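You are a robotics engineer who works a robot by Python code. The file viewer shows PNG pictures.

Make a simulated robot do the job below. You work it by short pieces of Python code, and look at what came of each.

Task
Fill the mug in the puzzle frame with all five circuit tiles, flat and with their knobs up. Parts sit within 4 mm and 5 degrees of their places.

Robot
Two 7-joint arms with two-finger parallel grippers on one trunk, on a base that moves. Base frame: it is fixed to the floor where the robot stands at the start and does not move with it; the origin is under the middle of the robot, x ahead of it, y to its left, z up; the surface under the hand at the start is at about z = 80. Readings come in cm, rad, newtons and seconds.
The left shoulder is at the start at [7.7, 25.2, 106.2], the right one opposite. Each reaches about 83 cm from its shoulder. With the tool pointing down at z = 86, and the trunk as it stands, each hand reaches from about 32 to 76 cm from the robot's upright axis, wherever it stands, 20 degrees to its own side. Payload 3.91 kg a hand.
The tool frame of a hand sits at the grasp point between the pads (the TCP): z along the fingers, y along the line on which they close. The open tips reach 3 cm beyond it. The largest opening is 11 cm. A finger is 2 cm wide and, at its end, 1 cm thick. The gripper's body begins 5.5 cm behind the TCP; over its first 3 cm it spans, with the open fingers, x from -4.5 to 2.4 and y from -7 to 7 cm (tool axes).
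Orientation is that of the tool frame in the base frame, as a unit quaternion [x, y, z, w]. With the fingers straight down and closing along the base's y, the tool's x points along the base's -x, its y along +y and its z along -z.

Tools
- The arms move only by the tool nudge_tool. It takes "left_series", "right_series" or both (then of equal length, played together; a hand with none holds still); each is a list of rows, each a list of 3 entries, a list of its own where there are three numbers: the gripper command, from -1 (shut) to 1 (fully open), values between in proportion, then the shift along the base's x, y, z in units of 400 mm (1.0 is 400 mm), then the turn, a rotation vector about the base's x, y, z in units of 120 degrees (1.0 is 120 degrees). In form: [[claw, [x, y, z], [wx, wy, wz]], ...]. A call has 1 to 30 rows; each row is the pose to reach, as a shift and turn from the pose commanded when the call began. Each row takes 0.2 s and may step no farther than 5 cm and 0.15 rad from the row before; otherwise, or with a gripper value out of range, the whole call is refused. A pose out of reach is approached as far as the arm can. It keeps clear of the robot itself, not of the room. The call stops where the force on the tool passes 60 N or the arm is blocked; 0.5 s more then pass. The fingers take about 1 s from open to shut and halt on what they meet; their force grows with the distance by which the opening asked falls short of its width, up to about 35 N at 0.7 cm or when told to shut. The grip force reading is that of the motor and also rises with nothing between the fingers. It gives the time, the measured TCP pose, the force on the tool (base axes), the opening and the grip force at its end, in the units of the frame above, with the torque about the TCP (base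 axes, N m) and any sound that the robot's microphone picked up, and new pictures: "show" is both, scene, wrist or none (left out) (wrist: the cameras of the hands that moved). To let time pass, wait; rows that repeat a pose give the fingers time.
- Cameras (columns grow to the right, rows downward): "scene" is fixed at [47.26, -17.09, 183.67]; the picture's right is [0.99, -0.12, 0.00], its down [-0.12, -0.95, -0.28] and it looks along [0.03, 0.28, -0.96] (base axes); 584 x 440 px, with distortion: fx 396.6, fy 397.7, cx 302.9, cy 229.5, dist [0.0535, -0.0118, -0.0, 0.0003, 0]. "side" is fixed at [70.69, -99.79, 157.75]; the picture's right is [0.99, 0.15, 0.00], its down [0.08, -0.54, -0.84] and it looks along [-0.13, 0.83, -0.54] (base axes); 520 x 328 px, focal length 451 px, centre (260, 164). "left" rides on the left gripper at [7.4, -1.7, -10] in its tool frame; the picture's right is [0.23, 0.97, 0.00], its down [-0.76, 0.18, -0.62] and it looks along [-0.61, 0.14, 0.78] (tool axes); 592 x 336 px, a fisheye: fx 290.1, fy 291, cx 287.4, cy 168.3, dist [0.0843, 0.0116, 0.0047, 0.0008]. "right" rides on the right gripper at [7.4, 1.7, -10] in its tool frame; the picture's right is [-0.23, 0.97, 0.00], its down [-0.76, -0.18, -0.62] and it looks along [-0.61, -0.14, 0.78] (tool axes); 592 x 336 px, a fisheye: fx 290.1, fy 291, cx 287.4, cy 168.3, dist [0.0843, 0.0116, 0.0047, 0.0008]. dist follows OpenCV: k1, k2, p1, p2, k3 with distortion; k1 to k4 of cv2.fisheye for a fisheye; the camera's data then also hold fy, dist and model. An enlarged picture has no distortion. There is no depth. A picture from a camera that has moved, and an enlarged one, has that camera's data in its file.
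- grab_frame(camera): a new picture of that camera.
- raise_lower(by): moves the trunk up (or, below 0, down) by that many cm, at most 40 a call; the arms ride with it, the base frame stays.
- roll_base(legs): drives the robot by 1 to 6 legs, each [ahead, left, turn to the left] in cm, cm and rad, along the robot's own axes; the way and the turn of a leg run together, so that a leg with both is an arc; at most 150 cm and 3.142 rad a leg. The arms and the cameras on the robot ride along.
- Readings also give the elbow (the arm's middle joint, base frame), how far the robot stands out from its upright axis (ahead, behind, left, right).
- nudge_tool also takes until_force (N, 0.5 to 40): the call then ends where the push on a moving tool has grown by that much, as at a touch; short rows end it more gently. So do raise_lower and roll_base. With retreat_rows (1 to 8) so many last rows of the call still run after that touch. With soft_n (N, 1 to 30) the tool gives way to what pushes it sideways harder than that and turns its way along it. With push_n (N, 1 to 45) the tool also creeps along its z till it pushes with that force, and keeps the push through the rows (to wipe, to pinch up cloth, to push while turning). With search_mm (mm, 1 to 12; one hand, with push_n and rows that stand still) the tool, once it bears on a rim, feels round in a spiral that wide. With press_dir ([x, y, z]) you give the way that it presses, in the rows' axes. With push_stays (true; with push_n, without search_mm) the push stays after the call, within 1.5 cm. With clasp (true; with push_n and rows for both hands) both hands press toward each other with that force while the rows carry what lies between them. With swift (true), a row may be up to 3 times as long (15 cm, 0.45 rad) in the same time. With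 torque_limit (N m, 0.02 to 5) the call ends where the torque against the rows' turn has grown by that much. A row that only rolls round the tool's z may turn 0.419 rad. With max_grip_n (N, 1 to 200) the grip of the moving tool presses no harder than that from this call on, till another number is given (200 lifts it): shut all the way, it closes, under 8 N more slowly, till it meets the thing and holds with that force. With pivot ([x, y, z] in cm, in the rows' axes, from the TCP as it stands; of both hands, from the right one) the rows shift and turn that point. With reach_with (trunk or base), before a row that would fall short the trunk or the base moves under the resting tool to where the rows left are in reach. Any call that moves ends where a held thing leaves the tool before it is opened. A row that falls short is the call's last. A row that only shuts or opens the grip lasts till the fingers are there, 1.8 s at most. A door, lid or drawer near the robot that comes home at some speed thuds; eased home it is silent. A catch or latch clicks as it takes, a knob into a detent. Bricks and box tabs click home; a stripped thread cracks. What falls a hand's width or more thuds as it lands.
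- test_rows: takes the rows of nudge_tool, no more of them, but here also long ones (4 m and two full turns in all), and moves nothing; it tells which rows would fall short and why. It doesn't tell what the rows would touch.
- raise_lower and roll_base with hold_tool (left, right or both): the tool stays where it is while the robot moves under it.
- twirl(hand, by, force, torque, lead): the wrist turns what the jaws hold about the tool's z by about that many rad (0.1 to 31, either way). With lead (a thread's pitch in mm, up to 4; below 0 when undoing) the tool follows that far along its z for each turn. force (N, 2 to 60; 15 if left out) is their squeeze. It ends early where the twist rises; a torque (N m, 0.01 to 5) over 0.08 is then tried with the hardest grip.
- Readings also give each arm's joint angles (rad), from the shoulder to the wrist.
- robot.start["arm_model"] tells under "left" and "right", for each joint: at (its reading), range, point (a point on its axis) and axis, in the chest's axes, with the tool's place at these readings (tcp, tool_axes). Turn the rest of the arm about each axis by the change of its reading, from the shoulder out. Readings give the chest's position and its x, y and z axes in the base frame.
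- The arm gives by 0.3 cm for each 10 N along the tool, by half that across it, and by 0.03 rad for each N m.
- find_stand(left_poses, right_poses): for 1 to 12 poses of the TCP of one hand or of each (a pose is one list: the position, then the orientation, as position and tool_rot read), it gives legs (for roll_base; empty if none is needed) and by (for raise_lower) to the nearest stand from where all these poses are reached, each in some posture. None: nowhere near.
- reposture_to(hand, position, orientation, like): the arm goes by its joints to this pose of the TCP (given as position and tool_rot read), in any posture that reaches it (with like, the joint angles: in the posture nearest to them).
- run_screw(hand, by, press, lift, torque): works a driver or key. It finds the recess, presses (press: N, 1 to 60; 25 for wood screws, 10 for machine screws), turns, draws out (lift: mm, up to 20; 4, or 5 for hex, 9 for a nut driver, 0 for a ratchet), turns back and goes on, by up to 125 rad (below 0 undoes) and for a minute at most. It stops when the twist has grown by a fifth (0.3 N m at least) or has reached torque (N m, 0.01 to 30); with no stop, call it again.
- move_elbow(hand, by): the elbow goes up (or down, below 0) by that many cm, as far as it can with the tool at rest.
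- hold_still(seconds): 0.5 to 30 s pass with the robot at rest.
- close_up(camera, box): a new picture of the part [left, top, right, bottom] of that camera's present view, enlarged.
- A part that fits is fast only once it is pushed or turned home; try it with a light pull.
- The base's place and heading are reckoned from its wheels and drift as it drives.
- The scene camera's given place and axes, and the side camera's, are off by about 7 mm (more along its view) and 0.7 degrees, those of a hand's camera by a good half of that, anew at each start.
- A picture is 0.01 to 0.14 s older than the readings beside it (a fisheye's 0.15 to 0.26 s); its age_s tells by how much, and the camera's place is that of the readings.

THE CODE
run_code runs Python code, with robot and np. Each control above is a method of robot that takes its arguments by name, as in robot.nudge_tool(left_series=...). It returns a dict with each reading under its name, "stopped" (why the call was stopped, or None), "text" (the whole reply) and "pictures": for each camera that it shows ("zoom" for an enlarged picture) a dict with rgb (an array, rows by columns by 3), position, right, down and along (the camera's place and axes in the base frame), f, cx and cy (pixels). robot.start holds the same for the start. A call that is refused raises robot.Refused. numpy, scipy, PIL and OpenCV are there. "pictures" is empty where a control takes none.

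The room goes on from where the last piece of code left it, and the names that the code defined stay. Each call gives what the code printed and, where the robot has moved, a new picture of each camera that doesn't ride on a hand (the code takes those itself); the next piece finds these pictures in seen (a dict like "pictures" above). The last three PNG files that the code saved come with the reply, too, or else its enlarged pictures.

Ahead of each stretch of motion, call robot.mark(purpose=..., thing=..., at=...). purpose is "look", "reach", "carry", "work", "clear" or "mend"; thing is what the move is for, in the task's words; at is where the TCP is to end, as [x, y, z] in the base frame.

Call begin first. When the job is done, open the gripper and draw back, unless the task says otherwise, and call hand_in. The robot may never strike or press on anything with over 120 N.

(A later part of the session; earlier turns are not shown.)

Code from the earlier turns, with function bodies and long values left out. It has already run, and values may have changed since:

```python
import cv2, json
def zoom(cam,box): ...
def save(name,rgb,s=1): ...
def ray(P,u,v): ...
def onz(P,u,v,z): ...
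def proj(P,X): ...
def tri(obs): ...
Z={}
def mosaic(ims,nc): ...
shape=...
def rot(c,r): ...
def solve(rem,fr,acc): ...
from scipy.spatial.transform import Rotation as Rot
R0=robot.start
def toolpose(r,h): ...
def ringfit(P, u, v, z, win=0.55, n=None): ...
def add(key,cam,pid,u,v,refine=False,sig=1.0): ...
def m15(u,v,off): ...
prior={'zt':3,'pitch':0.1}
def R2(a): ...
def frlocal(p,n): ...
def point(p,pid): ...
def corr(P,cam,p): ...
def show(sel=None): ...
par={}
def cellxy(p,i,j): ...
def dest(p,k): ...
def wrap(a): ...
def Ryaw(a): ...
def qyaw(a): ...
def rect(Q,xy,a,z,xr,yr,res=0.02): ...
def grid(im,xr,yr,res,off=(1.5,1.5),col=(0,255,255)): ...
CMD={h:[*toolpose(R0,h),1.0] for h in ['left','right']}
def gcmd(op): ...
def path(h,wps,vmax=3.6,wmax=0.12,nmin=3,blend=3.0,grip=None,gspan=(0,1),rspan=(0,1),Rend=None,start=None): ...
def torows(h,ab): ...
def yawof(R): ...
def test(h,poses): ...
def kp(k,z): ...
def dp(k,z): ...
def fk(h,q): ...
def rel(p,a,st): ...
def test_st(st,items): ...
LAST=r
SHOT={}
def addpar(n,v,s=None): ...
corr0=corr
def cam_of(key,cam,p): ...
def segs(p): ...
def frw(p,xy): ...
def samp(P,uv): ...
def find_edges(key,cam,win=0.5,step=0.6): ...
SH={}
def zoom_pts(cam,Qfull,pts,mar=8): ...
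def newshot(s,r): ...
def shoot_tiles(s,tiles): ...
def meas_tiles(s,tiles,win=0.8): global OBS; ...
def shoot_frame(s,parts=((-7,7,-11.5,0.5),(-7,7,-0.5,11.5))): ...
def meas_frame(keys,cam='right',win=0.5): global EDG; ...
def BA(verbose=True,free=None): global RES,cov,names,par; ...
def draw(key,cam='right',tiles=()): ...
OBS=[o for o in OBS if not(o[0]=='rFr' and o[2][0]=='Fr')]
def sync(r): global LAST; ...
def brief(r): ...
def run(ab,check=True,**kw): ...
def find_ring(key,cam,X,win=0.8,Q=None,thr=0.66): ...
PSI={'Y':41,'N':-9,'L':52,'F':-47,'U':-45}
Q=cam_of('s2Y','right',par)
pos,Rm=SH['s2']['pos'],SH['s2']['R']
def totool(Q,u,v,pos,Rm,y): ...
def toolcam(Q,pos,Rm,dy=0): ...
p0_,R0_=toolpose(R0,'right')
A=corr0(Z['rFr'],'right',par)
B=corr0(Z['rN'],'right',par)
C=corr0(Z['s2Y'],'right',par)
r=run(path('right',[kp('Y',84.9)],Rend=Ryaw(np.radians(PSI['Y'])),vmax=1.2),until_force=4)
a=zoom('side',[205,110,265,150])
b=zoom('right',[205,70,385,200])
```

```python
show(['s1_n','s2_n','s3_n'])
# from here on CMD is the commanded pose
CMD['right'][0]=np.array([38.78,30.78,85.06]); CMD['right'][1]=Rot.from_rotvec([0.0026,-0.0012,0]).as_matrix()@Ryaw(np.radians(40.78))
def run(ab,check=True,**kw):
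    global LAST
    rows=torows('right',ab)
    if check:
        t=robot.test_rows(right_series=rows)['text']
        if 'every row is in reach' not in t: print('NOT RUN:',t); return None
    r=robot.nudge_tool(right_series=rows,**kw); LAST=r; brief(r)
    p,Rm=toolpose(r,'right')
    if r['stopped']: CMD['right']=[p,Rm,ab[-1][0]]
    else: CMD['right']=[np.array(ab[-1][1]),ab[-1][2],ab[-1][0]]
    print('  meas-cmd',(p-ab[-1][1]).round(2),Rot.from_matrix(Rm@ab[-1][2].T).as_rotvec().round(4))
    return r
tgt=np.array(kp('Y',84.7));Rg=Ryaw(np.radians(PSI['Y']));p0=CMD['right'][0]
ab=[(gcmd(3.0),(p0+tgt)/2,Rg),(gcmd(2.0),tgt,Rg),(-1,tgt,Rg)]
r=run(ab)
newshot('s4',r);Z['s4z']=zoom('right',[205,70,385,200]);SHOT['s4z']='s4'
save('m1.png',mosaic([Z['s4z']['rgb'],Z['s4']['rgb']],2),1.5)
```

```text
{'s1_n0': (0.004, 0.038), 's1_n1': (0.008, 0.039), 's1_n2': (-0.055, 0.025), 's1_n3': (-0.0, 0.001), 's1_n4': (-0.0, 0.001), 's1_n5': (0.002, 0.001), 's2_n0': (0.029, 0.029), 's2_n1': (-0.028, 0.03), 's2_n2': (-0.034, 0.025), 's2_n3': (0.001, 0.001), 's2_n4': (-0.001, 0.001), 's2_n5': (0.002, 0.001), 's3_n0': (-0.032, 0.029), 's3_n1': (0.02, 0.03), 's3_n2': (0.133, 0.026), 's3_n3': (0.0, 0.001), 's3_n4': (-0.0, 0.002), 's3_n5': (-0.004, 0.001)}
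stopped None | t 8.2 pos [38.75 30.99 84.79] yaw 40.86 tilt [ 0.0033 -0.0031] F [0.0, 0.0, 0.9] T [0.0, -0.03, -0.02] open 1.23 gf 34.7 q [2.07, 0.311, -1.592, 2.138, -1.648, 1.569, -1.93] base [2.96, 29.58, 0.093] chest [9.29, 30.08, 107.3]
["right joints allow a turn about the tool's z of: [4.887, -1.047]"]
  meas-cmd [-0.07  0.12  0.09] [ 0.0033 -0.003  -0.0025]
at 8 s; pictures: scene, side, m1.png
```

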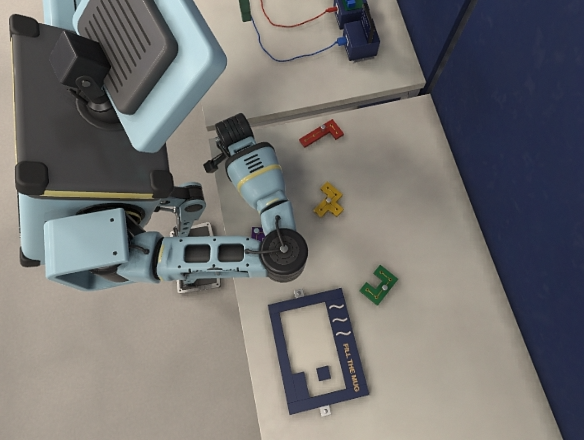

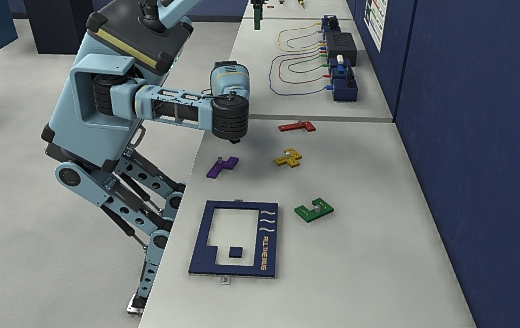

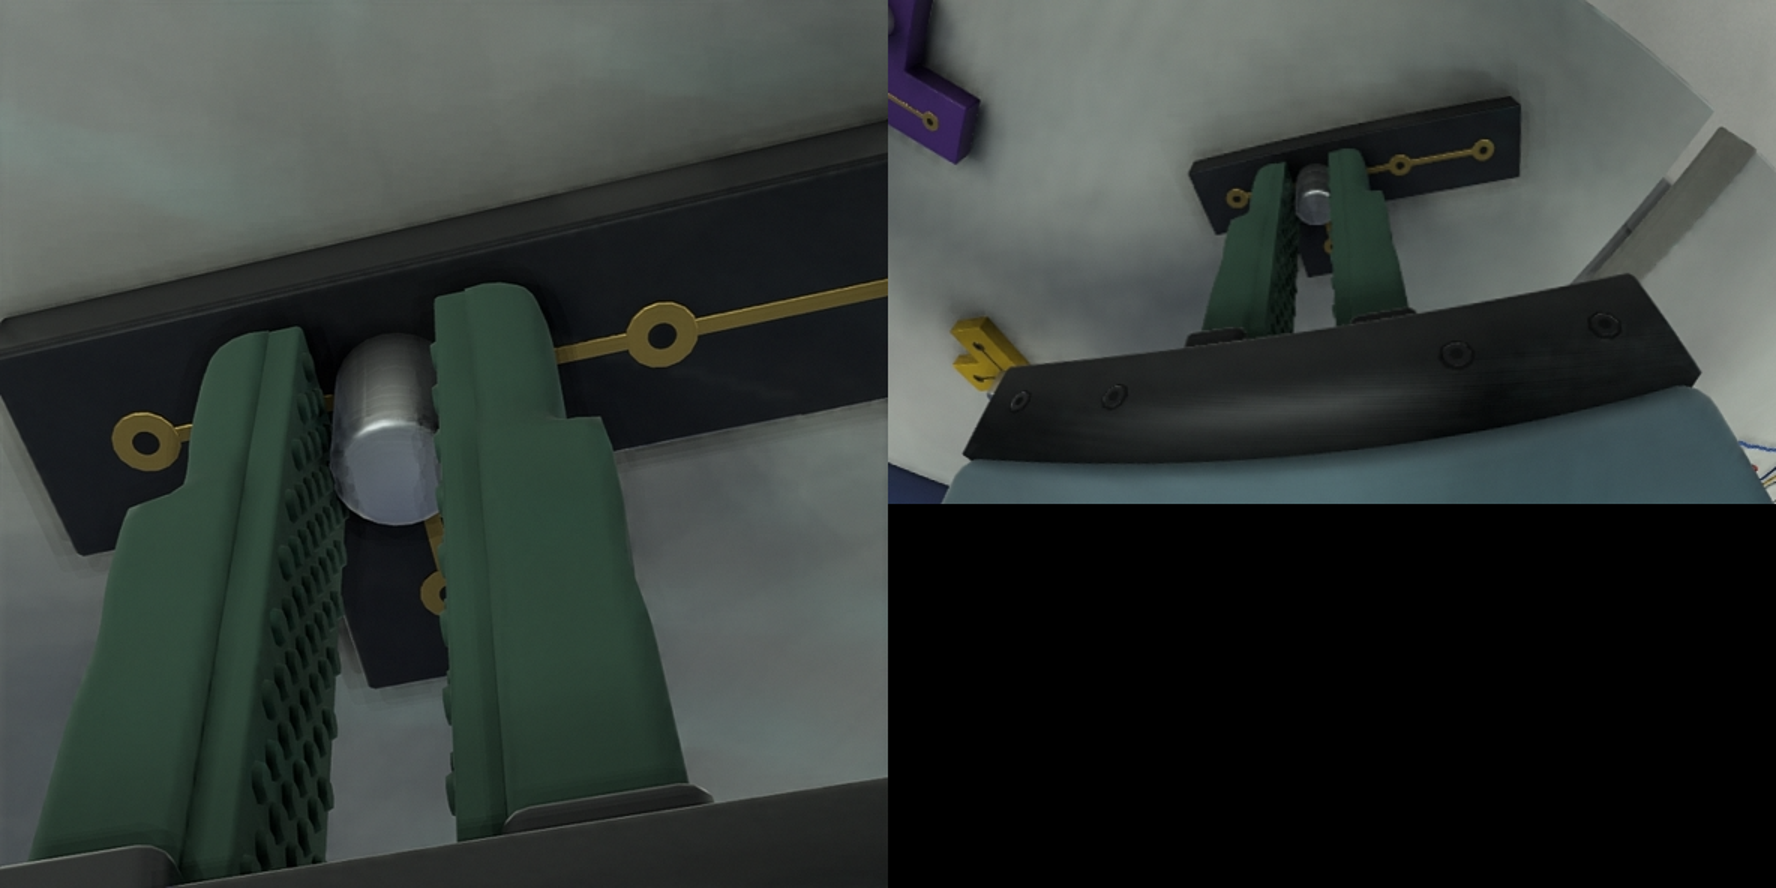

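```python
for n in list(prior):
    if '_n' in n: prior[n]=0.08 if int(n[-1])<3 else 0.003
def newshot(s,r):
    pos,Rm=toolpose(r,'right'); P=robot.grab_frame(camera='right')['pictures']['right']
    SH[s]={'pos':pos,'R':Rm,'P':P}; Z[s]=P; SHOT[s]=s
    for i in range(6): addpar(f'{s}_n{i}',0.,0.08 if i<3 else 0.003)
    return P
HELD={}
def camA(Q): return np.stack([Q['right'],Q['down'],Q['along']],1)
def record_grip(s,k,others=''):
    kg=k+'g'
    for a in 'xya': addpar(f'{kg}_{a}',par[f'{k}_{a}'])
    shoot_tiles(s,[kg]+list(others)); meas_tiles(s,[kg]+list(others),0.5); BA(False)
    Q=cam_of(s+kg,'right',par);A=camA(Q)
    HELD.update(k=k,t=A.T@(point(par,(kg,4))-[0,0,par['kh']]-Q['position']),R=A.T@Rot.from_rotvec([0,0,par[kg+'_a']]).as_matrix(),
       dirs={o[2][1]:np.array([(o[3]-Q['cx'])/Q['f'],(o[4]-Q['cy'])/Q['f']]) for o in OBS if o[0]==s+kg})
    pos,Rm=SH[s]['pos'],SH[s]['R']
    HELD['tt']=Rm.T@(np.array([par[kg+'_x'],par[kg+'_y'],par['zt']])-pos); HELD['Rt']=Rm.T@Rot.from_rotvec([0,0,par[kg+'_a']]).as_matrix()
    print('moved by grip',[round(par[f'{kg}_{a}']-par[f'{k}_{a}'],3) for a in 'xya'],'tile in tool',HELD['tt'].round(2),'res',RES[(s+kg,'right')].round(2))
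def tool_for(k,zbot):
    d,a=dest(par,k); Rt=Rot.from_rotvec([0,0,a]).as_matrix(); Rm=Rt@HELD['Rt'].T
    return np.array([*d,zbot+1.0])-Rm@HELD['tt'],Rm
record_grip('s4','Y','N');show(['z','wh','Fr','right'])
pT,RT=tool_for('Y',par['zf']+0.5);print(pT,np.degrees(yawof(RT)))
robot.mark(purpose='carry',thing='black circuit tile',at=(pT-[0,0,1.25]).tolist())
p0=CMD['right'][0]
r=run(path('right',[[p0[0],p0[1],91.0],[pT[0],pT[1],91.0],pT],Rend=RT,rspan=(0.12,0.85),blend=3.0))
newshot('s5',r);save('m1.png',Z['s5']['rgb'],2.5)
```

```text
s4Yg rings [0, 1, 2]
s4N rings [2, 3]
moved by grip [np.float64(-0.004), np.float64(0.026), np.float64(-0.003)] tile in tool [-0.01 -0.15  3.78] res [-0.09  0.03  0.08 -0.07  0.01  0.02]
{'zt': (81.01, 0.253), 'zf': (81.313, 0.254), 'Fr_x': (50.2, 0.208), 'Fr_y': (-18.073, 0.147), 'Fr_a': (0.101, 0.004), 'right0': (-0.076, 0.129), 'right1': (0.031, 0.174), 'right2': (0.113, 0.222), 'right3': (-0.0, 0.001), 'right4': (0.003, 0.002), 'right5': (-0.002, 0.002), 'wh': (0.741, 0.024)}
[ 45.68540203 -18.38137004  86.59247084] 5.501050230088364
stopped stopped in row 17 (right hand): the held thing left the tool; the commanded pose is now the measured one | t 12.0 pos [44.42 -8.47 91.03] yaw 10.21 tilt [ 0.0023 -0.0038] F [0.0, 0.9, -0.2] T [-0.02, 0.03, 0.03] open 0.01 gf 27.4 q [2.016, 1.553, -1.339, 2.215, -1.501, 1.662, -2.56] base [2.96, 29.59, 0.093] chest [9.29, 30.16, 107.55]
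["right joints allow a turn about the tool's z of: [5.411, -0.349]", 'stopped in row 17 (right hand): the held thing left the tool; the commanded pose is now the measured one']
  meas-cmd [-1.27  9.91  4.44] [0.0011 0.0004 0.0822]
at 12 s; pictures: scene, side, m1.png
```

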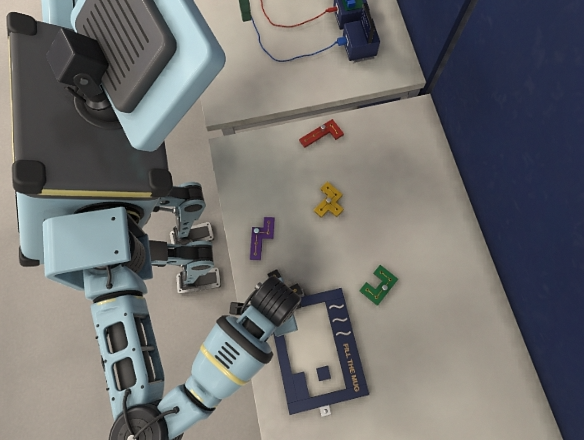

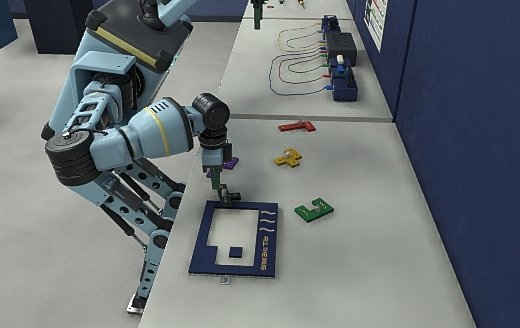

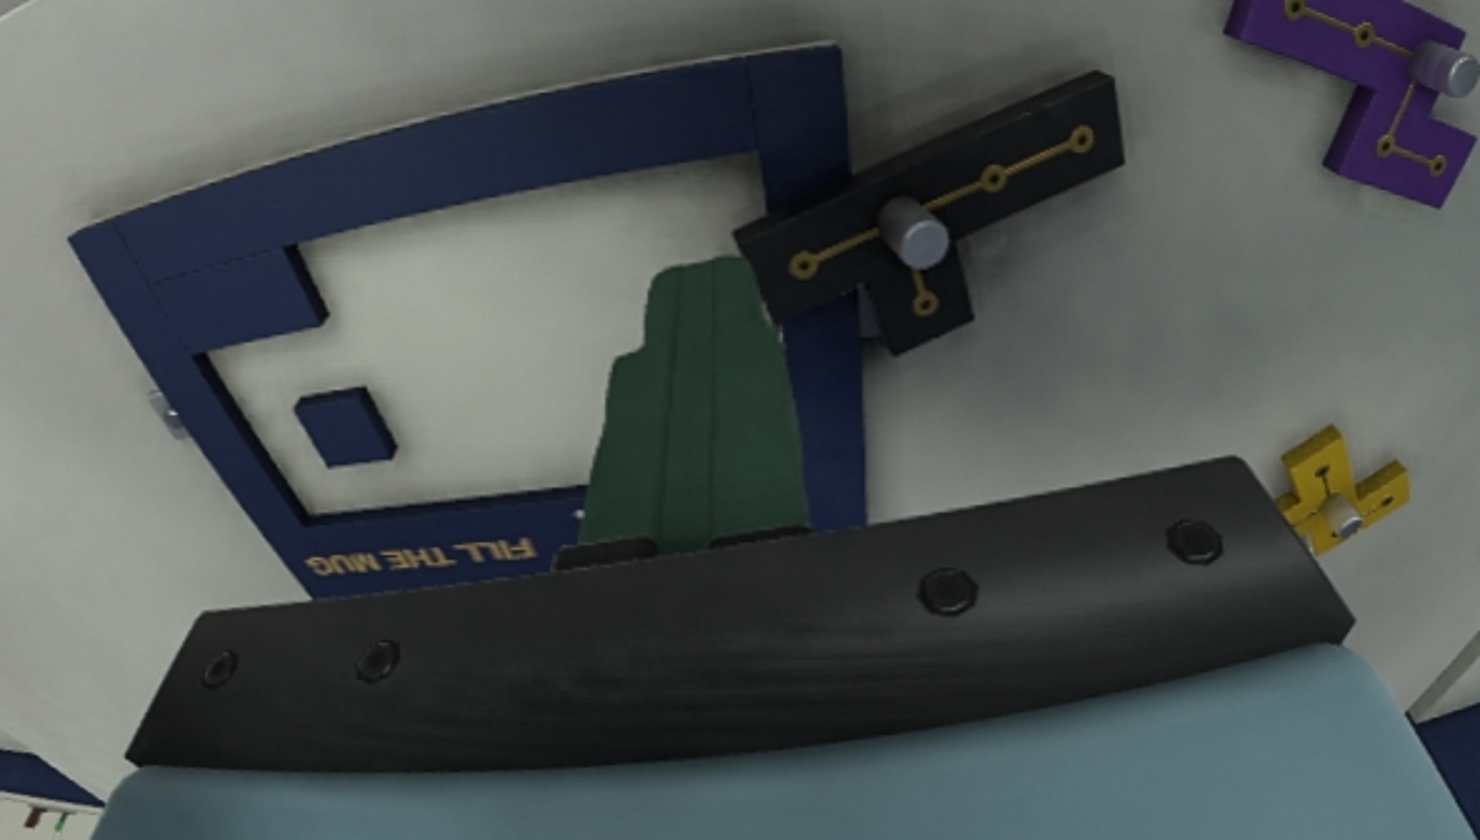

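```python
Z['sdTip']=zoom('side',[185,160,265,210]);Z['s5tip']=zoom('right',[220,85,330,160]);SHOT['s5tip']='s5'
Z['s5Yz']=zoom('right',[280,15,465,155]);SHOT['s5Yz']='s5'
shoot_frame('s5');shoot_tiles('s5','NF');meas_tiles('s5','NF',0.6);meas_frame(['s5Fr0','s5Fr1']);BA();show(['z','Fr','right','s5_n'])
pos,Rm=SH['s5']['pos'],SH['s5']['R'];Q=cam_of('sdTip','side',par)
im=cv2.resize(np.asarray(Z['sdTip']['rgb']),None,fx=3,fy=3,interpolation=cv2.INTER_CUBIC)
for z in [0,3,3.6]:
    for x in(-1,1):
        u,v=proj(Q,pos+Rm@np.array([x,-0.5,z]))[0]*3+1; cv2.drawMarker(im,(int(u),int(v)),(255,0,0) if z==3 else (255,255,0),cv2.MARKER_CROSS,10,1)
save('m1.png',im);save('m2.png',mosaic([Z['s5tip']['rgb'],Z['s5Yz']['rgb']],2),1.5)
pos4,Rm4=SH['s4']['pos'],SH['s4']['R'];T=toolcam(corr0(Z['s4z'],'right',par),pos4,Rm4)
for z in (3,3.6): print(z,onz(T,*m15(303,327,0),z).round(2),onz(T,*m15(435,297,0),z).round(2))
```

```text
s5N rings [3]
s5F rings [0, 2]
s5Fr0 {'i11i10': 17, 'b0b1': 6, 'b2i01': 13, 'h10h11': 3, 'h01h00': 4}
s5Fr1 {'i11i10': 19, 'b2i01': 17, 'h10h11': 2}
{'scL': (0.4, 1.0), 'sdL': (0.3, 0.7), 'scY': (0.3, 0.7), 'sdY': (0.3, 0.7), 'scF': (0.4, 0.8), 'sdF': (0.3, 0.7), 'scN': (0.3, 0.5), 'sdN': (0.2, 0.5), 'scU': (0.2, 0.4), 'sdU': (0.3, 0.8), 'rN': (0.1, 0.3), 'rFr': (0.1, 0.4), 'lF': (0.1, 0.3), 'scFr1': (0.4, 1.8), 'scFr2': (0.4, 1.1), 'sdFr1': (0.1, 0.6), 'sdFr2': (0.3, 1.2), 's1N': (0.3, 0.5), 's1Y': (0.2, 0.3), 's1F': (0.3, 0.6), 's1L': (0.1, 0.2), 's2Y': (0.2, 0.4), 's2F': (0.2, 0.4), 's2N': (0.2, 0.2), 's3Y': (0.5, 0.7), 's3N': (0.3, 0.5), 's4Yg': (0.1, 0.2), 's4N': (0.1, 0.2), 's5N': (2.3, 3.2), 's5F': (1.7, 2.6), 's1Fr0': (0.1, 0.4), 's1Fr1': (0.1, 0.2), 's5Fr0': (0.3, 1.3), 's5Fr1': (0.2, 0.7)}
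{'zt': (81.051, 0.253), 'zf': (81.356, 0.253), 'Fr_x': (50.624, 0.144), 'Fr_y': (-17.779, 0.141), 'Fr_a': (0.104, 0.002), 'right0': (-0.131, 0.119), 'right1': (0.253, 0.171), 'right2': (0.352, 0.218), 'right3': (-0.001, 0.001), 'right4': (0.003, 0.001), 'right5': (-0.003, 0.002), 's5_n0': (0.025, 0.07), 's5_n1': (-0.341, 0.064), 's5_n2': (-0.087, 0.036), 's5_n3': (0.004, 0.001), 's5_n4': (-0.004, 0.002), 's5_n5': (-0.007, 0.002)}
3 [ 1.03 -0.96  3.  ] [1.05 0.44 3.  ]
3.6 [ 0.75 -1.08  3.6 ] [0.77 0.39 3.6 ]
at 12 s; pictures: m1.png, m2.png
```

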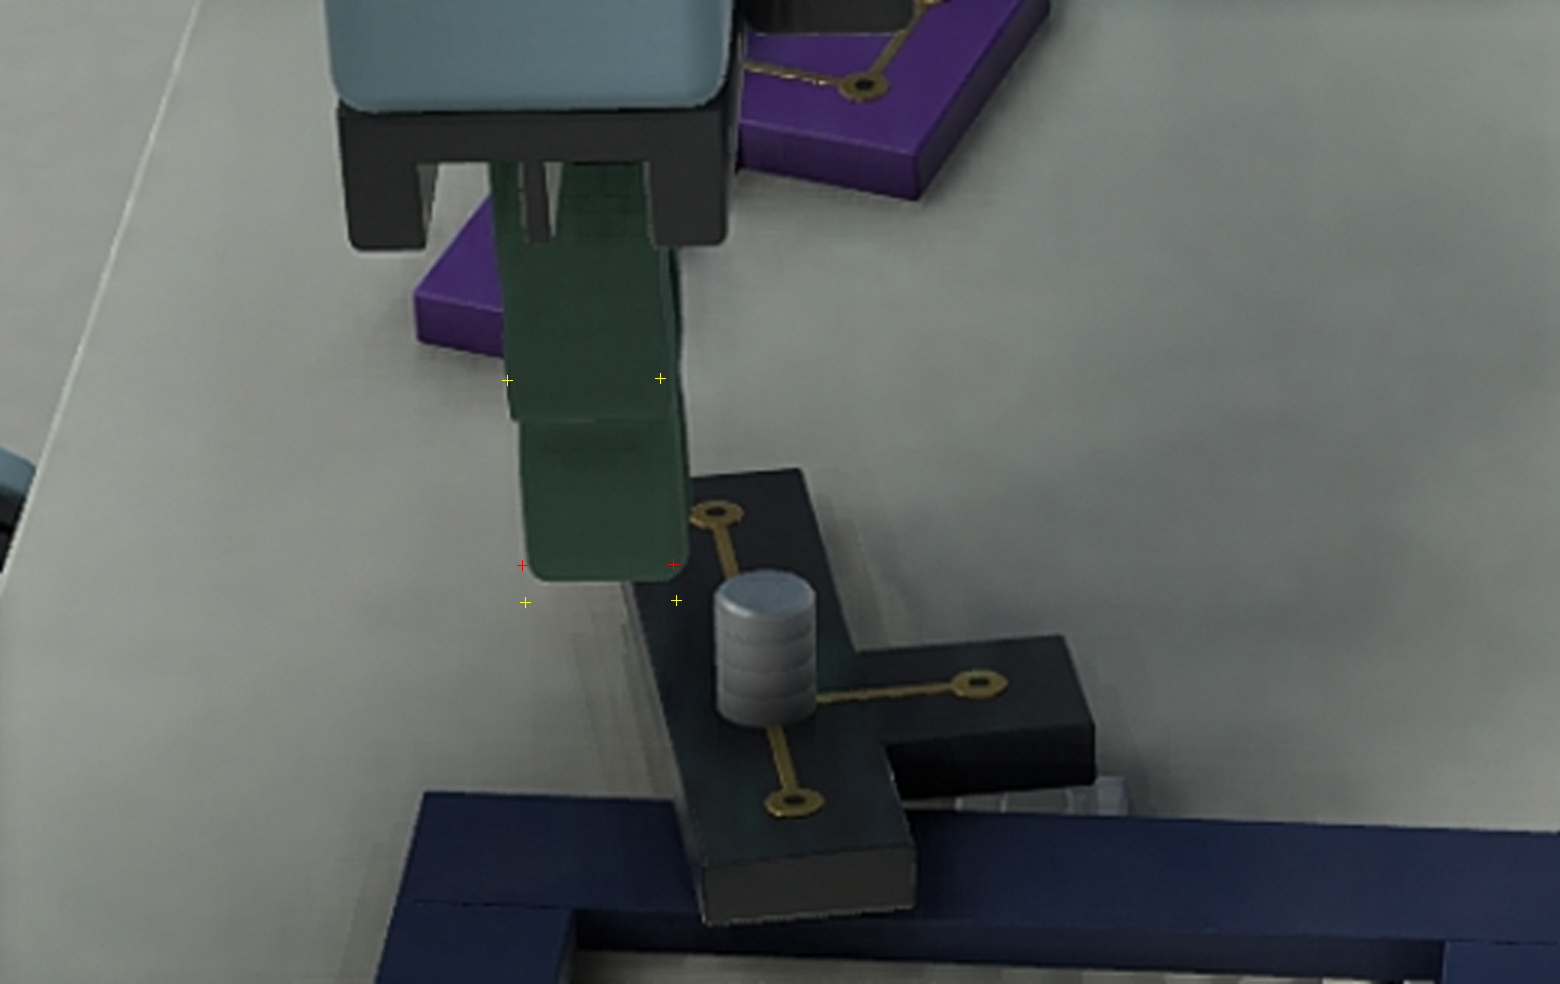

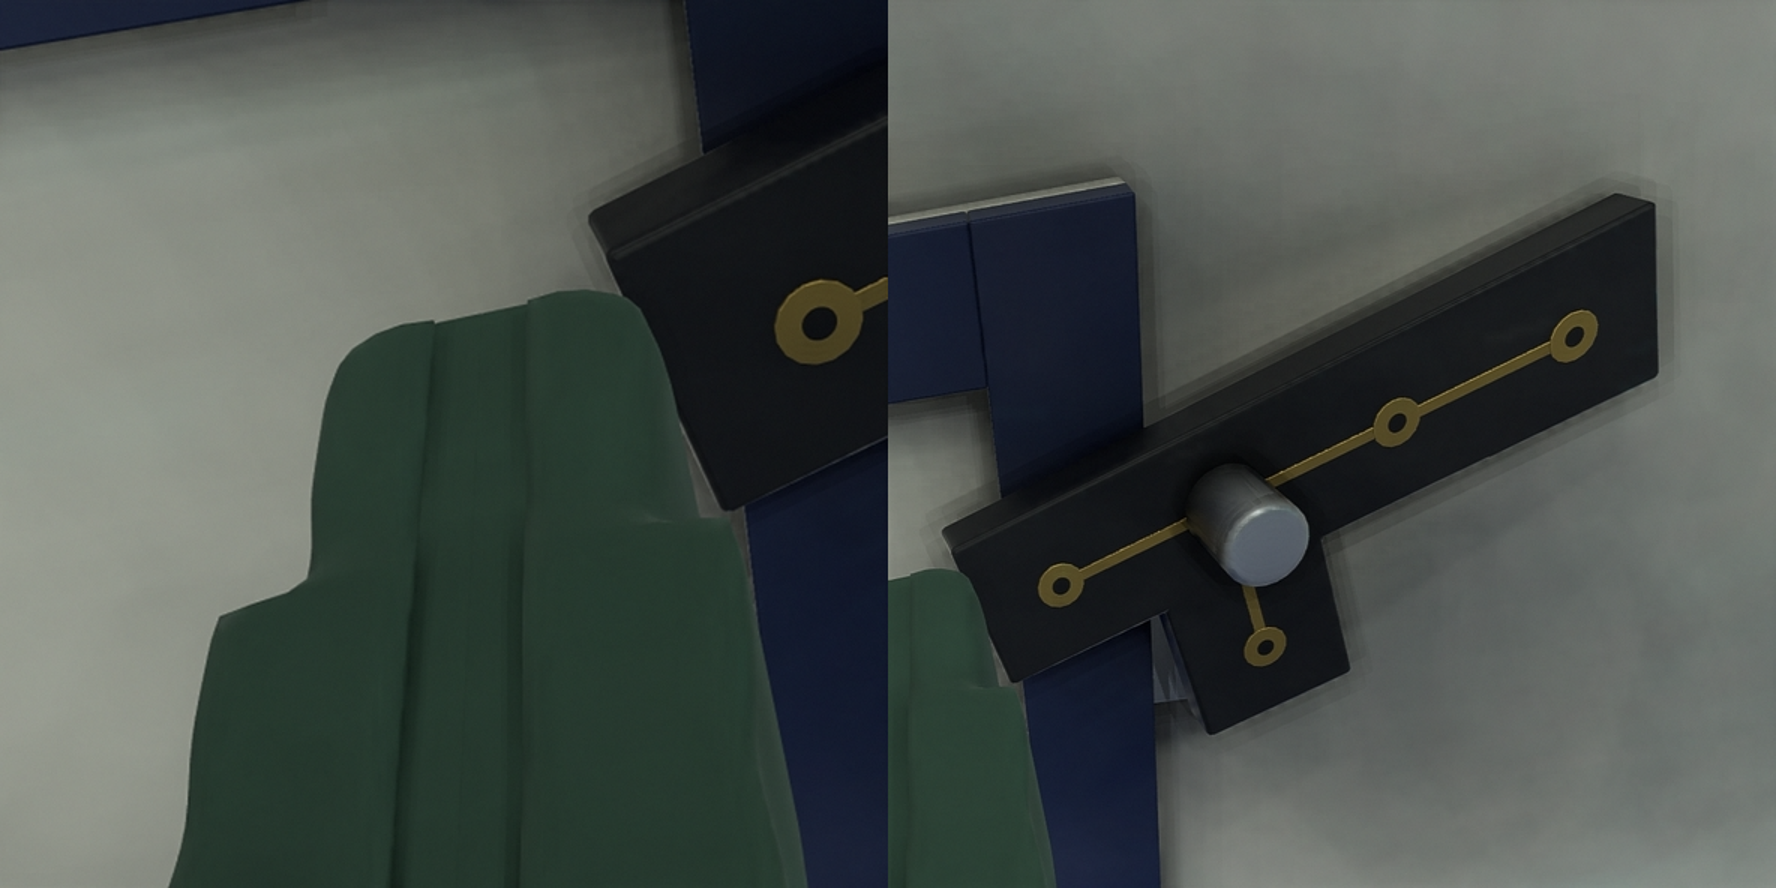

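```python
point0=point
def tileR(p,k): return Rot.from_rotvec([p.get(k+'_rx',0),p.get(k+'_ry',0),0]).as_matrix()@Rot.from_rotvec([0,0,p[k+'_a']]).as_matrix()
def point(p,pid):
    k,n=pid
    if k=='Fr' or k+'_rx' not in p: return point0(p,pid)
    return np.array([p[k+'_x'],p[k+'_y'],p[k+'_z']])+tileR(p,k)@np.array([*(np.array(shape[k[0]][n])*p['pitch']),p['kh'] if n==4 else 0])
for i in range(2):
    meas_tiles('s5','NF',0.5);meas_frame(['s5Fr0','s5Fr1'],win=0.7);BA(False)
show(['z','Fr','right','s5_n']);print({k:np.abs(v).max().round(1) for k,v in RES.items() if k[0].startswith('s5')})
for a,v in dict(x=44.8,y=-4,z=82,a=-1.3,rx=-0.14,ry=0).items(): addpar('Yf_'+a,v)
for n,(u,v) in enumerate([(1574,336),(1396,422),(1060,585),(1265,647)]):
    u,v=ringfit(Z['s5Yz'],*m15(u,v,888),82);OBS.append(('s5Yz','right',('Yf',n),u,v,0.6))
OBS.append(('s5Yz','right',('Yf',4),*m15(1267,541,888),1.5))
for n,(u,v) in {0:(716,513),2:(794,801),3:(979,683),4:(765,593)}.items(): OBS.append(('sdTip','side',('Yf',n),(u-1)/3,(v-1)/3,0.7 if n<4 else 1.5))
BA();show(['Yf','z','Fr','right','s5_n'])
save('m1.png',mosaic([draw(k) for k in ['s5Fr0','s5Fr1','s5N','s5F']],2))
```

```text
s5N rings [0, 1, 2, 3]
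s5F rings [0, 2]
s5Fr0 {'o00o10': 27, 'i11i10': 17, 'i10b0': 14, 'b0b1': 7, 'b1b2': 4, 'b2i01': 12, 'h00h10': 4, 'h10h11': 4, 'h11h01': 4, 'h01h00': 4}
s5Fr1 {'i11i10': 19, 'b2i01': 17, 'h10h11': 3, 'h11h01': 4}
s5N rings [0, 1, 2, 3]
s5F rings [0, 2]
s5Fr0 {'o00o10': 27, 'i11i10': 16, 'i10b0': 14, 'b0b1': 8, 'b1b2': 4, 'b2i01': 12, 'h00h10': 4, 'h10h11': 4, 'h11h01': 4, 'h01h00': 4}
s5Fr1 {'i11i10': 19, 'b2i01': 16, 'h10h11': 4, 'h11h01': 4, 'h01h00': 2}
{'zt': (81.064, 0.253), 'zf': (81.364, 0.253), 'Fr_x': (50.787, 0.14), 'Fr_y': (-17.679, 0.14), 'Fr_a': (0.104, 0.002), 'right0': (-0.174, 0.119), 'right1': (0.391, 0.169), 'right2': (0.465, 0.217), 'right3': (-0.0, 0.001), 'right4': (0.004, 0.001), 'right5': (-0.003, 0.002), 's5_n0': (0.032, 0.07), 's5_n1': (-0.516, 0.055), 's5_n2': (0.014, 0.023), 's5_n3': (0.008, 0.001), 's5_n4': (-0.001, 0.001), 's5_n5': (-0.004, 0.001)}
{('s5N', 'right'): np.float64(0.6), ('s5F', 'right'): np.float64(0.7), ('s5Fr0', 'right'): np.float64(0.4), ('s5Fr1', 'right'): np.float64(0.2)}
{'scL': (0.3, 0.9), 'sdL': (0.3, 0.9), 'scY': (0.3, 0.6), 'sdY': (0.3, 0.7), 'scF': (0.4, 0.8), 'sdF': (0.3, 0.6), 'scN': (0.2, 0.4), 'sdN': (0.2, 0.5), 'scU': (0.2, 0.5), 'sdU': (0.3, 1.0), 'rN': (0.2, 0.3), 'rFr': (0.1, 0.3), 'lF': (0.1, 0.3), 'scFr1': (0.5, 1.8), 'scFr2': (0.4, 1.2), 'sdFr1': (0.1, 0.6), 'sdFr2': (0.3, 1.2), 's1N': (0.3, 0.6), 's1Y': (0.2, 0.3), 's1F': (0.3, 0.5), 's1L': (0.2, 0.2), 's2Y': (0.2, 0.4), 's2F': (0.2, 0.3), 's2N': (0.1, 0.2), 's3Y': (0.5, 0.8), 's3N': (0.2, 0.4), 's4Yg': (0.1, 0.3), 's4N': (0.1, 0.2), 's5N': (0.3, 0.5), 's5F': (0.5, 0.7), 's5Yz': (0.7, 2.2), 'sdTip': (0.3, 0.5), 's1Fr0': (0.1, 0.4), 's1Fr1': (0.0, 0.2), 's5Fr0': (0.1, 0.4), 's5Fr1': (0.1, 0.2)}
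{'zt': (81.065, 0.253), 'zf': (81.366, 0.253), 'Fr_x': (50.788, 0.14), 'Fr_y': (-17.676, 0.139), 'Fr_a': (0.104, 0.002), 'right0': (-0.173, 0.119), 'right1': (0.393, 0.169), 'right2': (0.466, 0.217), 'right3': (-0.0, 0.001), 'right4': (0.004, 0.001), 'right5': (-0.003, 0.002), 's5_n0': (0.032, 0.07), 's5_n1': (-0.519, 0.055), 's5_n2': (0.014, 0.023), 's5_n3': (0.008, 0.001), 's5_n4': (-0.001, 0.001), 's5_n5': (-0.004, 0.001), 'Yf_x': (45.574, 0.127), 'Yf_y': (-4.011, 0.13), 'Yf_z': (82.267, 0.253), 'Yf_a': (-1.209, 0.003), 'Yf_rx': (-0.167, 0.005), 'Yf_ry': (-0.021, 0.007)}
at 12 s; pictures: m1.png
```

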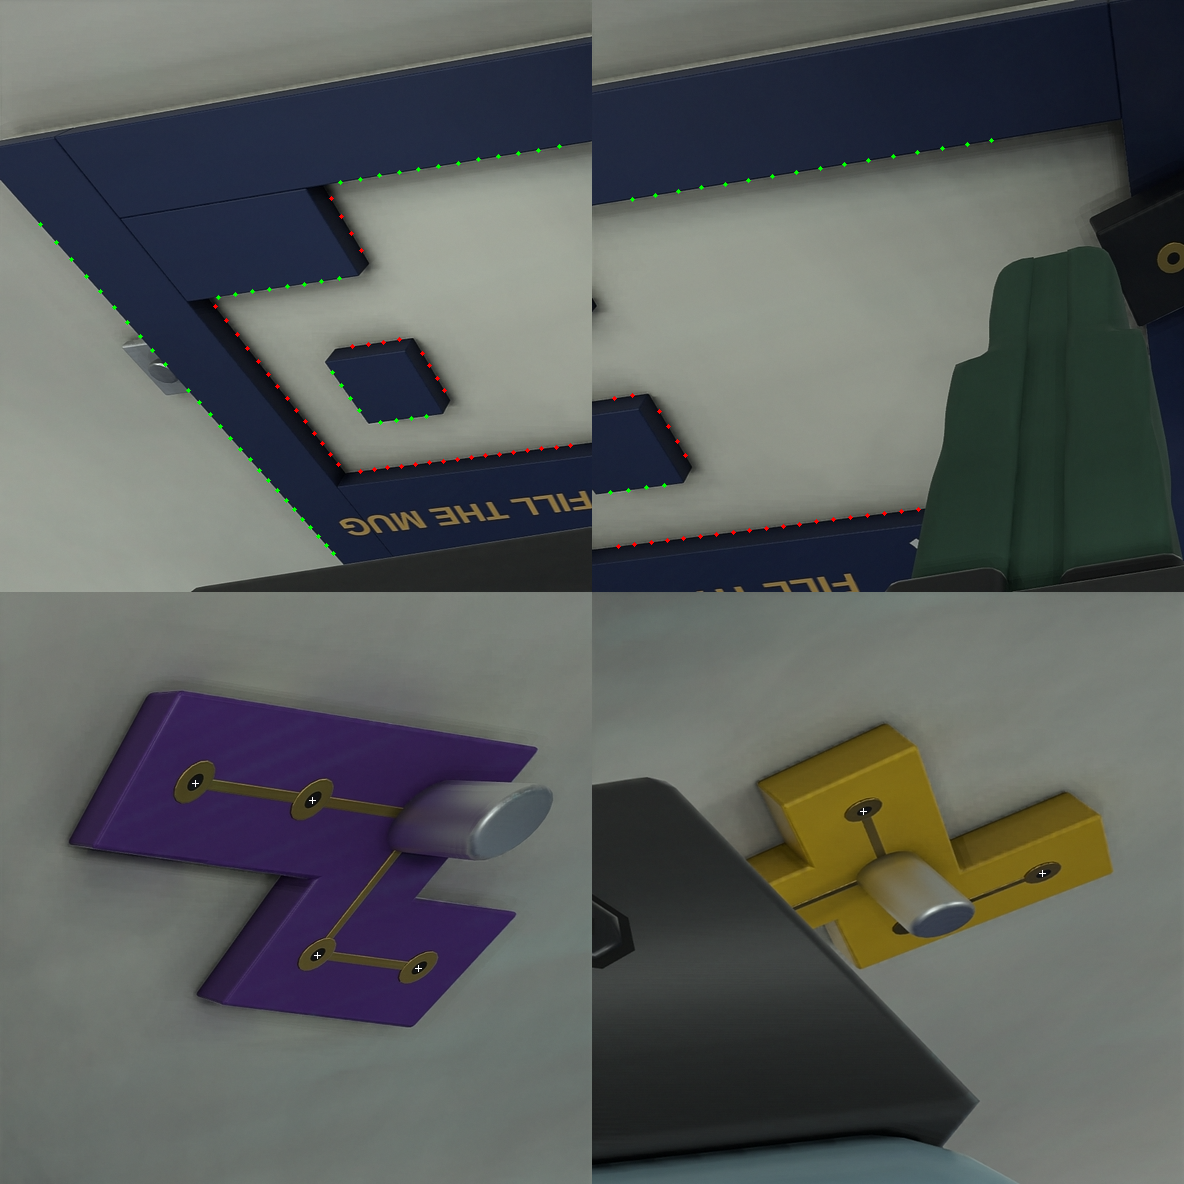

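```python
P=robot.grab_frame(camera='right')['pictures']['right']
print(P['position'],P['along'],P['age_s'],Z['s5']['position'],Z['s5']['along'],Z['s5']['age_s'],Z['s5Fr0']['position'],Z['s5Yz']['position'])
a=cv2.cvtColor(np.asarray(P['rgb']),cv2.COLOR_RGB2GRAY).astype(np.float32);b=cv2.cvtColor(np.asarray(Z['s5']['rgb']),cv2.COLOR_RGB2GRAY).astype(np.float32)
print(cv2.phaseCorrelate(a[:150,:250],b[:150,:250]))
for k in ['s5Fr0','s5Yz']: print(k,Z[k]['age_s'])
# fixed cameras' view of the hand
Z['scH']=zoom('scene',[225,265,325,345]);Z['sdH']=zoom('side',[170,130,270,200])
pos,Rm=SH['s5']['pos'],SH['s5']['R'];ims=[]
for key,cam in [('scH','scene'),('sdH','side')]:
    Q=cam_of(key,cam,par);im=cv2.resize(np.asarray(Z[key]['rgb']),None,fx=1.5,fy=1.5,interpolation=cv2.INTER_CUBIC)
    for t in [(1,-0.5,3),(-1,-0.5,3),(2.4,-7,-5.5),(-2.4,-7,-5.5),(7.4,1.7,-10)]:
        u,v=proj(Q,pos+Rm@np.array(t))[0]*1.5; cv2.drawMarker(im,(int(u),int(v)),(255,0,0),cv2.MARKER_CROSS,10,1)
    ims.append(im)
save('m1.png',mosaic(ims,2))
```

```text
[ 36.82  -8.13 100.97] [ 0.6249 -0.0295 -0.7801] 0.216 [ 36.82  -8.13 100.97] [ 0.6249 -0.0295 -0.7801] 0.216 [ 36.82  -8.13 100.97] [ 36.82  -8.13 100.97]
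((-0.0011810820406168432, 0.018066132643426158), 0.9919262891133627)
s5Fr0 0.216
s5Yz 0.216
at 12 s; pictures: m1.png
```

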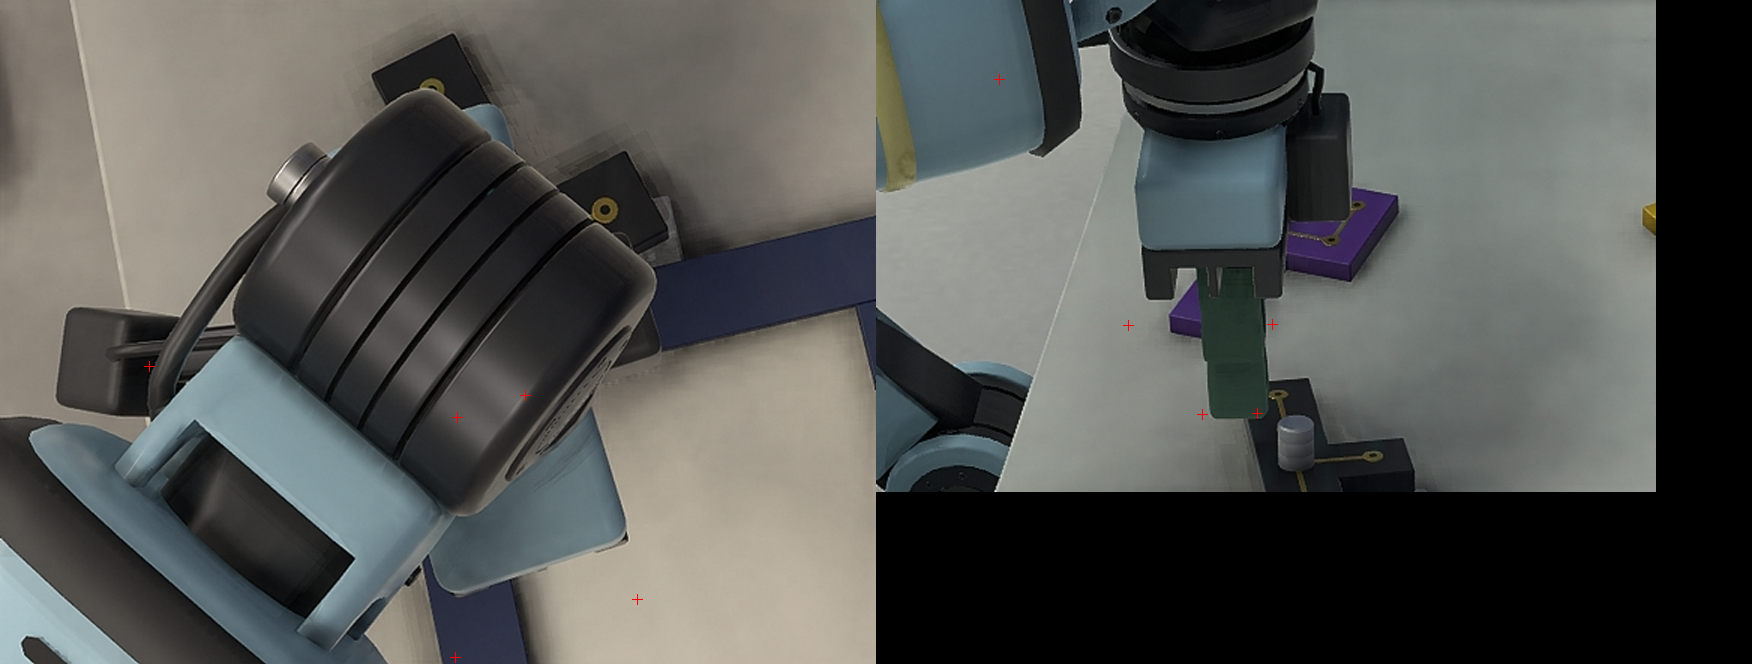

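```python
for i in range(6): prior[f's5_n{i}']=1.0 if i<3 else 0.03
BA(False);show(['Yf','z','Fr','right','s5_n'])
Rt=tileR(par,'Yf');nz=Rt[:,2];kb=np.array([par['Yf_x'],par['Yf_y'],par['Yf_z']])
# same hand-to-tile turn as needed for placing with the hand square to the frame
Rrel=Rot.from_rotvec([0,0,dest(par,'Y')[1]]).as_matrix().T@Ryaw(par['Fr_a'])
Rg=Rt@Rrel;print(np.degrees(yawof(Rg)),Rg[:,2].round(3))
robot.mark(purpose='mend',thing='black circuit tile',at=(kb+nz*3.2).round(2).tolist())
r=run(path('right',[kb+nz*5.8],Rend=Rg,grip=gcmd(3.6),gspan=(0,0.7),vmax=1.6,wmax=0.08,nmin=6))
newshot('s6',r);shoot_tiles('s6',['Yf','N']);shoot_frame('s6');meas_tiles('s6',['Yf','N'],0.7);meas_frame(['s6Fr0','s6Fr1'],win=0.7);BA(False);show(['Yf','z','Fr','right','s6_n'])
print({k:np.abs(v).max().round(1) for k,v in RES.items() if k[0].startswith('s6')})
save('m1.png',mosaic([Z['s6']['rgb'],draw('s6Yf')],2),1.5)
```

```text
{'zt': (81.012, 0.253), 'zf': (81.314, 0.254), 'Fr_x': (50.204, 0.206), 'Fr_y': (-18.069, 0.146), 'Fr_a': (0.101, 0.004), 'right0': (-0.076, 0.128), 'right1': (0.035, 0.174), 'right2': (0.115, 0.221), 'right3': (-0.0, 0.001), 'right4': (0.003, 0.002), 'right5': (-0.002, 0.002), 's5_n0': (-0.054, 0.148), 's5_n1': (-1.003, 0.078), 's5_n2': (-0.031, 0.025), 's5_n3': (0.009, 0.001), 's5_n4': (-0.0, 0.002), 's5_n5': (-0.006, 0.002), 'Yf_x': (45.024, 0.172), 'Yf_y': (-4.366, 0.137), 'Yf_z': (82.232, 0.254), 'Yf_a': (-1.212, 0.004), 'Yf_rx': (-0.167, 0.005), 'Yf_ry': (-0.02, 0.007)}
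20.75100187876536 [ 0.02  -0.166 -0.986]
stopped None | t 13.8 pos [44.81 -3.61 87.9 ] yaw 20.8 tilt [-0.17   -0.0169] F [0.8, -0.2, 0.5] T [0.02, 0.0, 0.01] open 3.65 gf 0.0 q [1.96, 1.342, -1.381, 2.302, -1.682, 1.754, -2.461] base [2.96, 29.58, 0.093] chest [9.29, 30.05, 107.57]
["right joints allow a turn about the tool's z of: [5.411, -0.524]"]
  meas-cmd [-0.1  -0.21 -0.05] [-0.0033  0.0036  0.0001]
s6Yf rings [0, 1, 2, 3]
s6N rings [0, 1, 2, 3]
s6Fr0 {'o00o10': 26, 'o10o11': 16, 'i11i10': 17, 'i10b0': 14, 'b0b1': 7, 'b1b2': 3, 'b2i01': 13, 'h00h10': 4, 'h10h11': 4, 'h11h01': 4, 'h01h00': 4}
s6Fr1 {'o10o11': 13, 'i01i11': 3, 'i11i10': 22, 'b2i01': 19, 'h10h11': 2, 'h11h01': 4}
{'zt': (80.822, 0.235), 'zf': (81.125, 0.235), 'Fr_x': (50.289, 0.151), 'Fr_y': (-17.954, 0.134), 'Fr_a': (0.101, 0.002), 'right0': (-0.063, 0.121), 'right1': (-0.041, 0.17), 'right2': (0.337, 0.196), 'right3': (-0.0, 0.001), 'right4': (0.003, 0.001), 'right5': (-0.002, 0.002), 'Yf_x': (45.105, 0.137), 'Yf_y': (-4.249, 0.127), 'Yf_z': (82.031, 0.235), 'Yf_a': (-1.211, 0.003), 'Yf_rx': (-0.167, 0.004), 'Yf_ry': (-0.02, 0.006), 's6_n0': (0.011, 0.067), 's6_n1': (-0.131, 0.054), 's6_n2': (-0.08, 0.031), 's6_n3': (0.003, 0.001), 's6_n4': (0.001, 0.001), 's6_n5': (0.0, 0.001)}
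{('s6Yf', 'right'): np.float64(1.0), ('s6N', 'right'): np.float64(0.2), ('s6Fr0', 'right'): np.float64(3.3), ('s6Fr1', 'right'): np.float64(0.3)}
at 14 s; pictures: scene, side, m1.png
```

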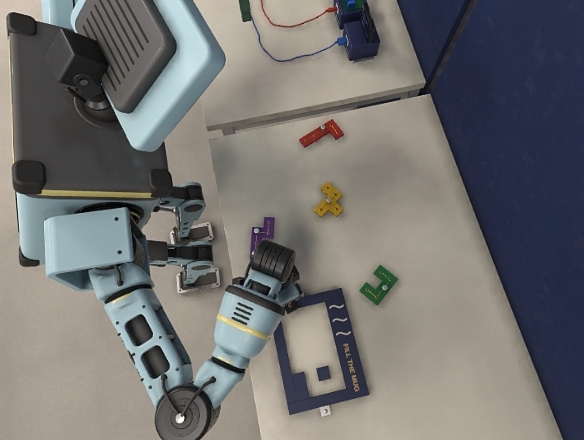

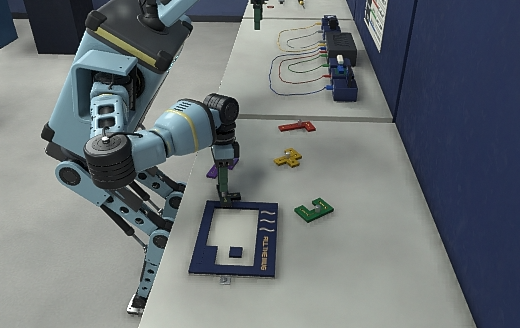

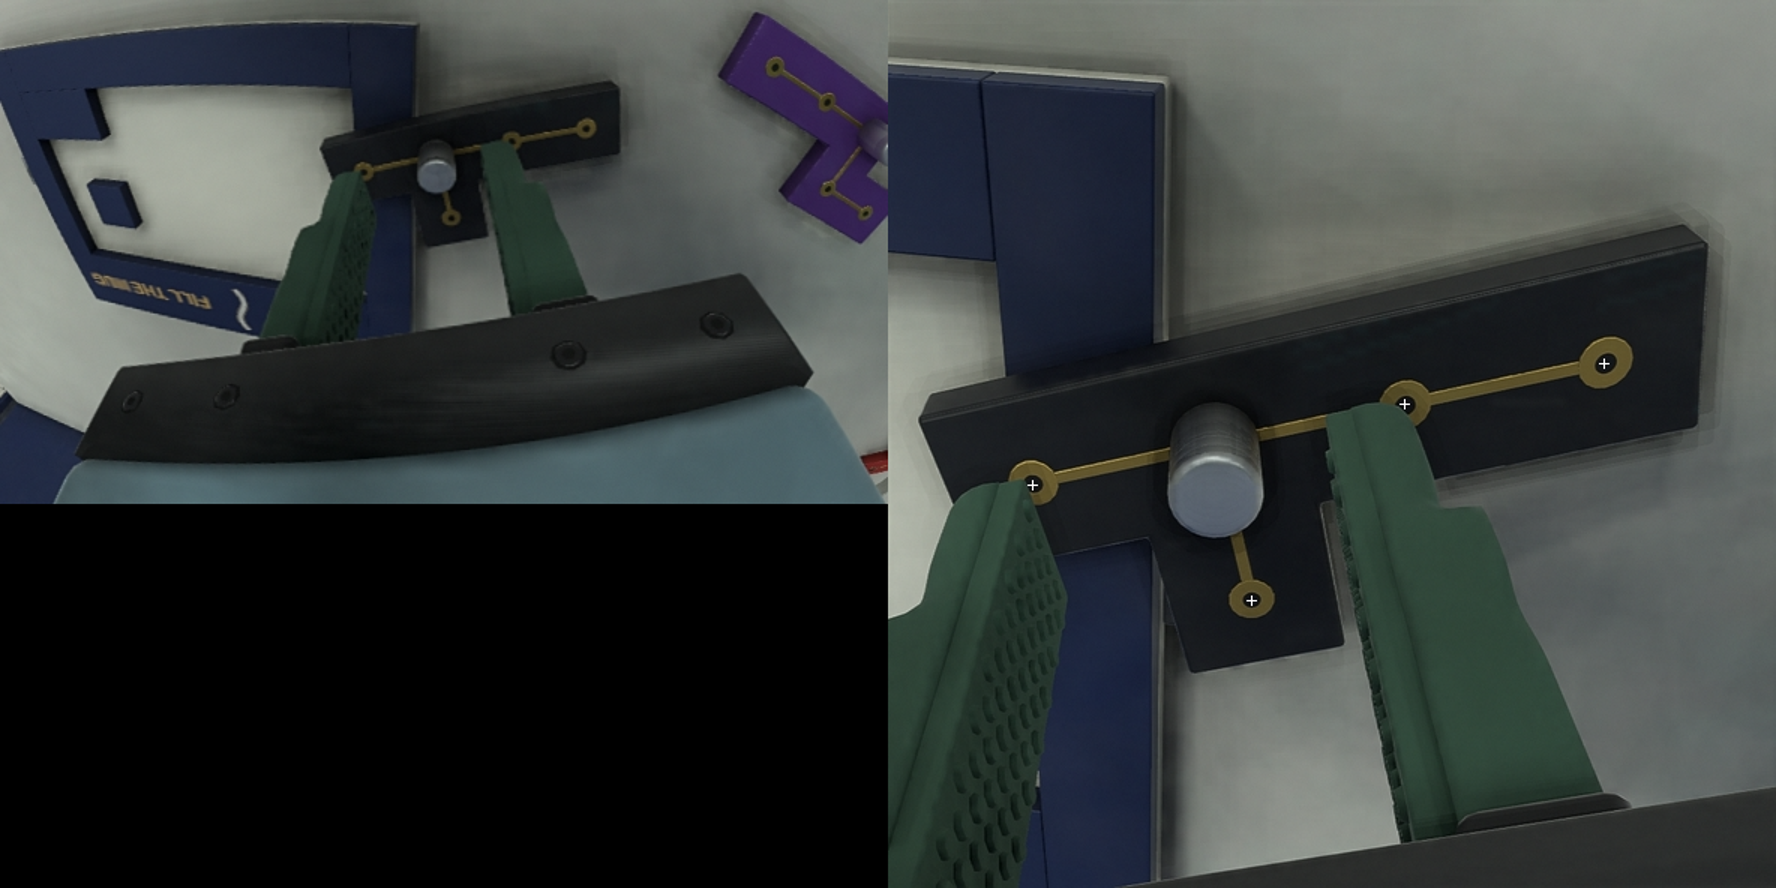

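```python
T=toolcam(corr0(Z['s2Y'],'right',par),SH['s2']['pos'],SH['s2']['R'])
for z in (3,3.3): print(z,[onz(T,*m15(u,v,888),z).round(2) for u,v in [(1031,526),(1076,640),(1377,452)]])
Rt=tileR(par,'Yf');nz=Rt[:,2];kb=np.array([par['Yf_x'],par['Yf_y'],par['Yf_z']]);Rg=Rt@Rrel
r=run(path('right',[kb+nz*4.2,kb+nz*3.1],Rend=Rg,grip=gcmd(2.8),vmax=0.6,blend=0.5),until_force=2.5)
newshot('s7',r);shoot_tiles('s7',['Yf','N']);meas_tiles('s7',['Yf','N'],0.4);BA(False);show(['Yf','z','right','s7_n'])
Z['s7z']=zoom('right',[205,70,385,200]);a=zoom('side',[195,170,255,210])
save('m1.png',mosaic([Z['s7z']['rgb'],a['rgb']],2),1.5)
```

```text
3 [array([ 1.26, -2.23,  3.  ]), array([-0.61, -2.22,  3.  ]), array([1.26, 2.38, 3.  ])]
3.3 [array([ 1.12, -2.33,  3.3 ]), array([-0.79, -2.32,  3.3 ]), array([1.12, 2.39, 3.3 ])]
stopped stopped in row 7 (right hand): the force on the tool changed by as much as was asked; the commanded pose now lies on the row's line, as far along as the tool got | t 16.1 pos [45.1  -3.88 85.22] yaw 20.91 tilt [-0.168  -0.0167] F [-0.1, 0.1, 0.0] T [0.01, 0.0, -0.02] open 2.81 gf 0.0 q [1.899, 1.347, -1.41, 2.29, -1.752, 1.691, -2.47] base [2.96, 29.58, 0.093] chest [9.28, 30.04, 107.57]
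["right joints allow a turn about the tool's z of: [5.411, -0.524]", "stopped in row 7 (right hand): the force on the tool changed by as much as was asked; the commanded pose now lies on the row's line, as far along as the tool got"]
  meas-cmd [ 0.06 -0.15  0.13] [-0.0008  0.0043  0.0014]
s7Yf rings [0, 1, 3]
s7N rings [0, 1, 2, 3]
{'zt': (80.747, 0.227), 'zf': (81.049, 0.227), 'right0': (-0.073, 0.118), 'right1': (-0.062, 0.169), 'right2': (0.424, 0.186), 'right3': (0.0, 0.001), 'right4': (0.003, 0.001), 'right5': (-0.002, 0.002), 'Yf_x': (45.11, 0.129), 'Yf_y': (-4.219, 0.122), 'Yf_z': (81.954, 0.227), 'Yf_a': (-1.212, 0.003), 'Yf_rx': (-0.167, 0.004), 'Yf_ry': (-0.019, 0.006), 's7_n0': (0.042, 0.053), 's7_n1': (-0.095, 0.045), 's7_n2': (0.033, 0.037), 's7_n3': (-0.0, 0.001), 's7_n4': (0.002, 0.002), 's7_n5': (0.002, 0.001)}
at 16 s; pictures: scene, side, m1.png
```

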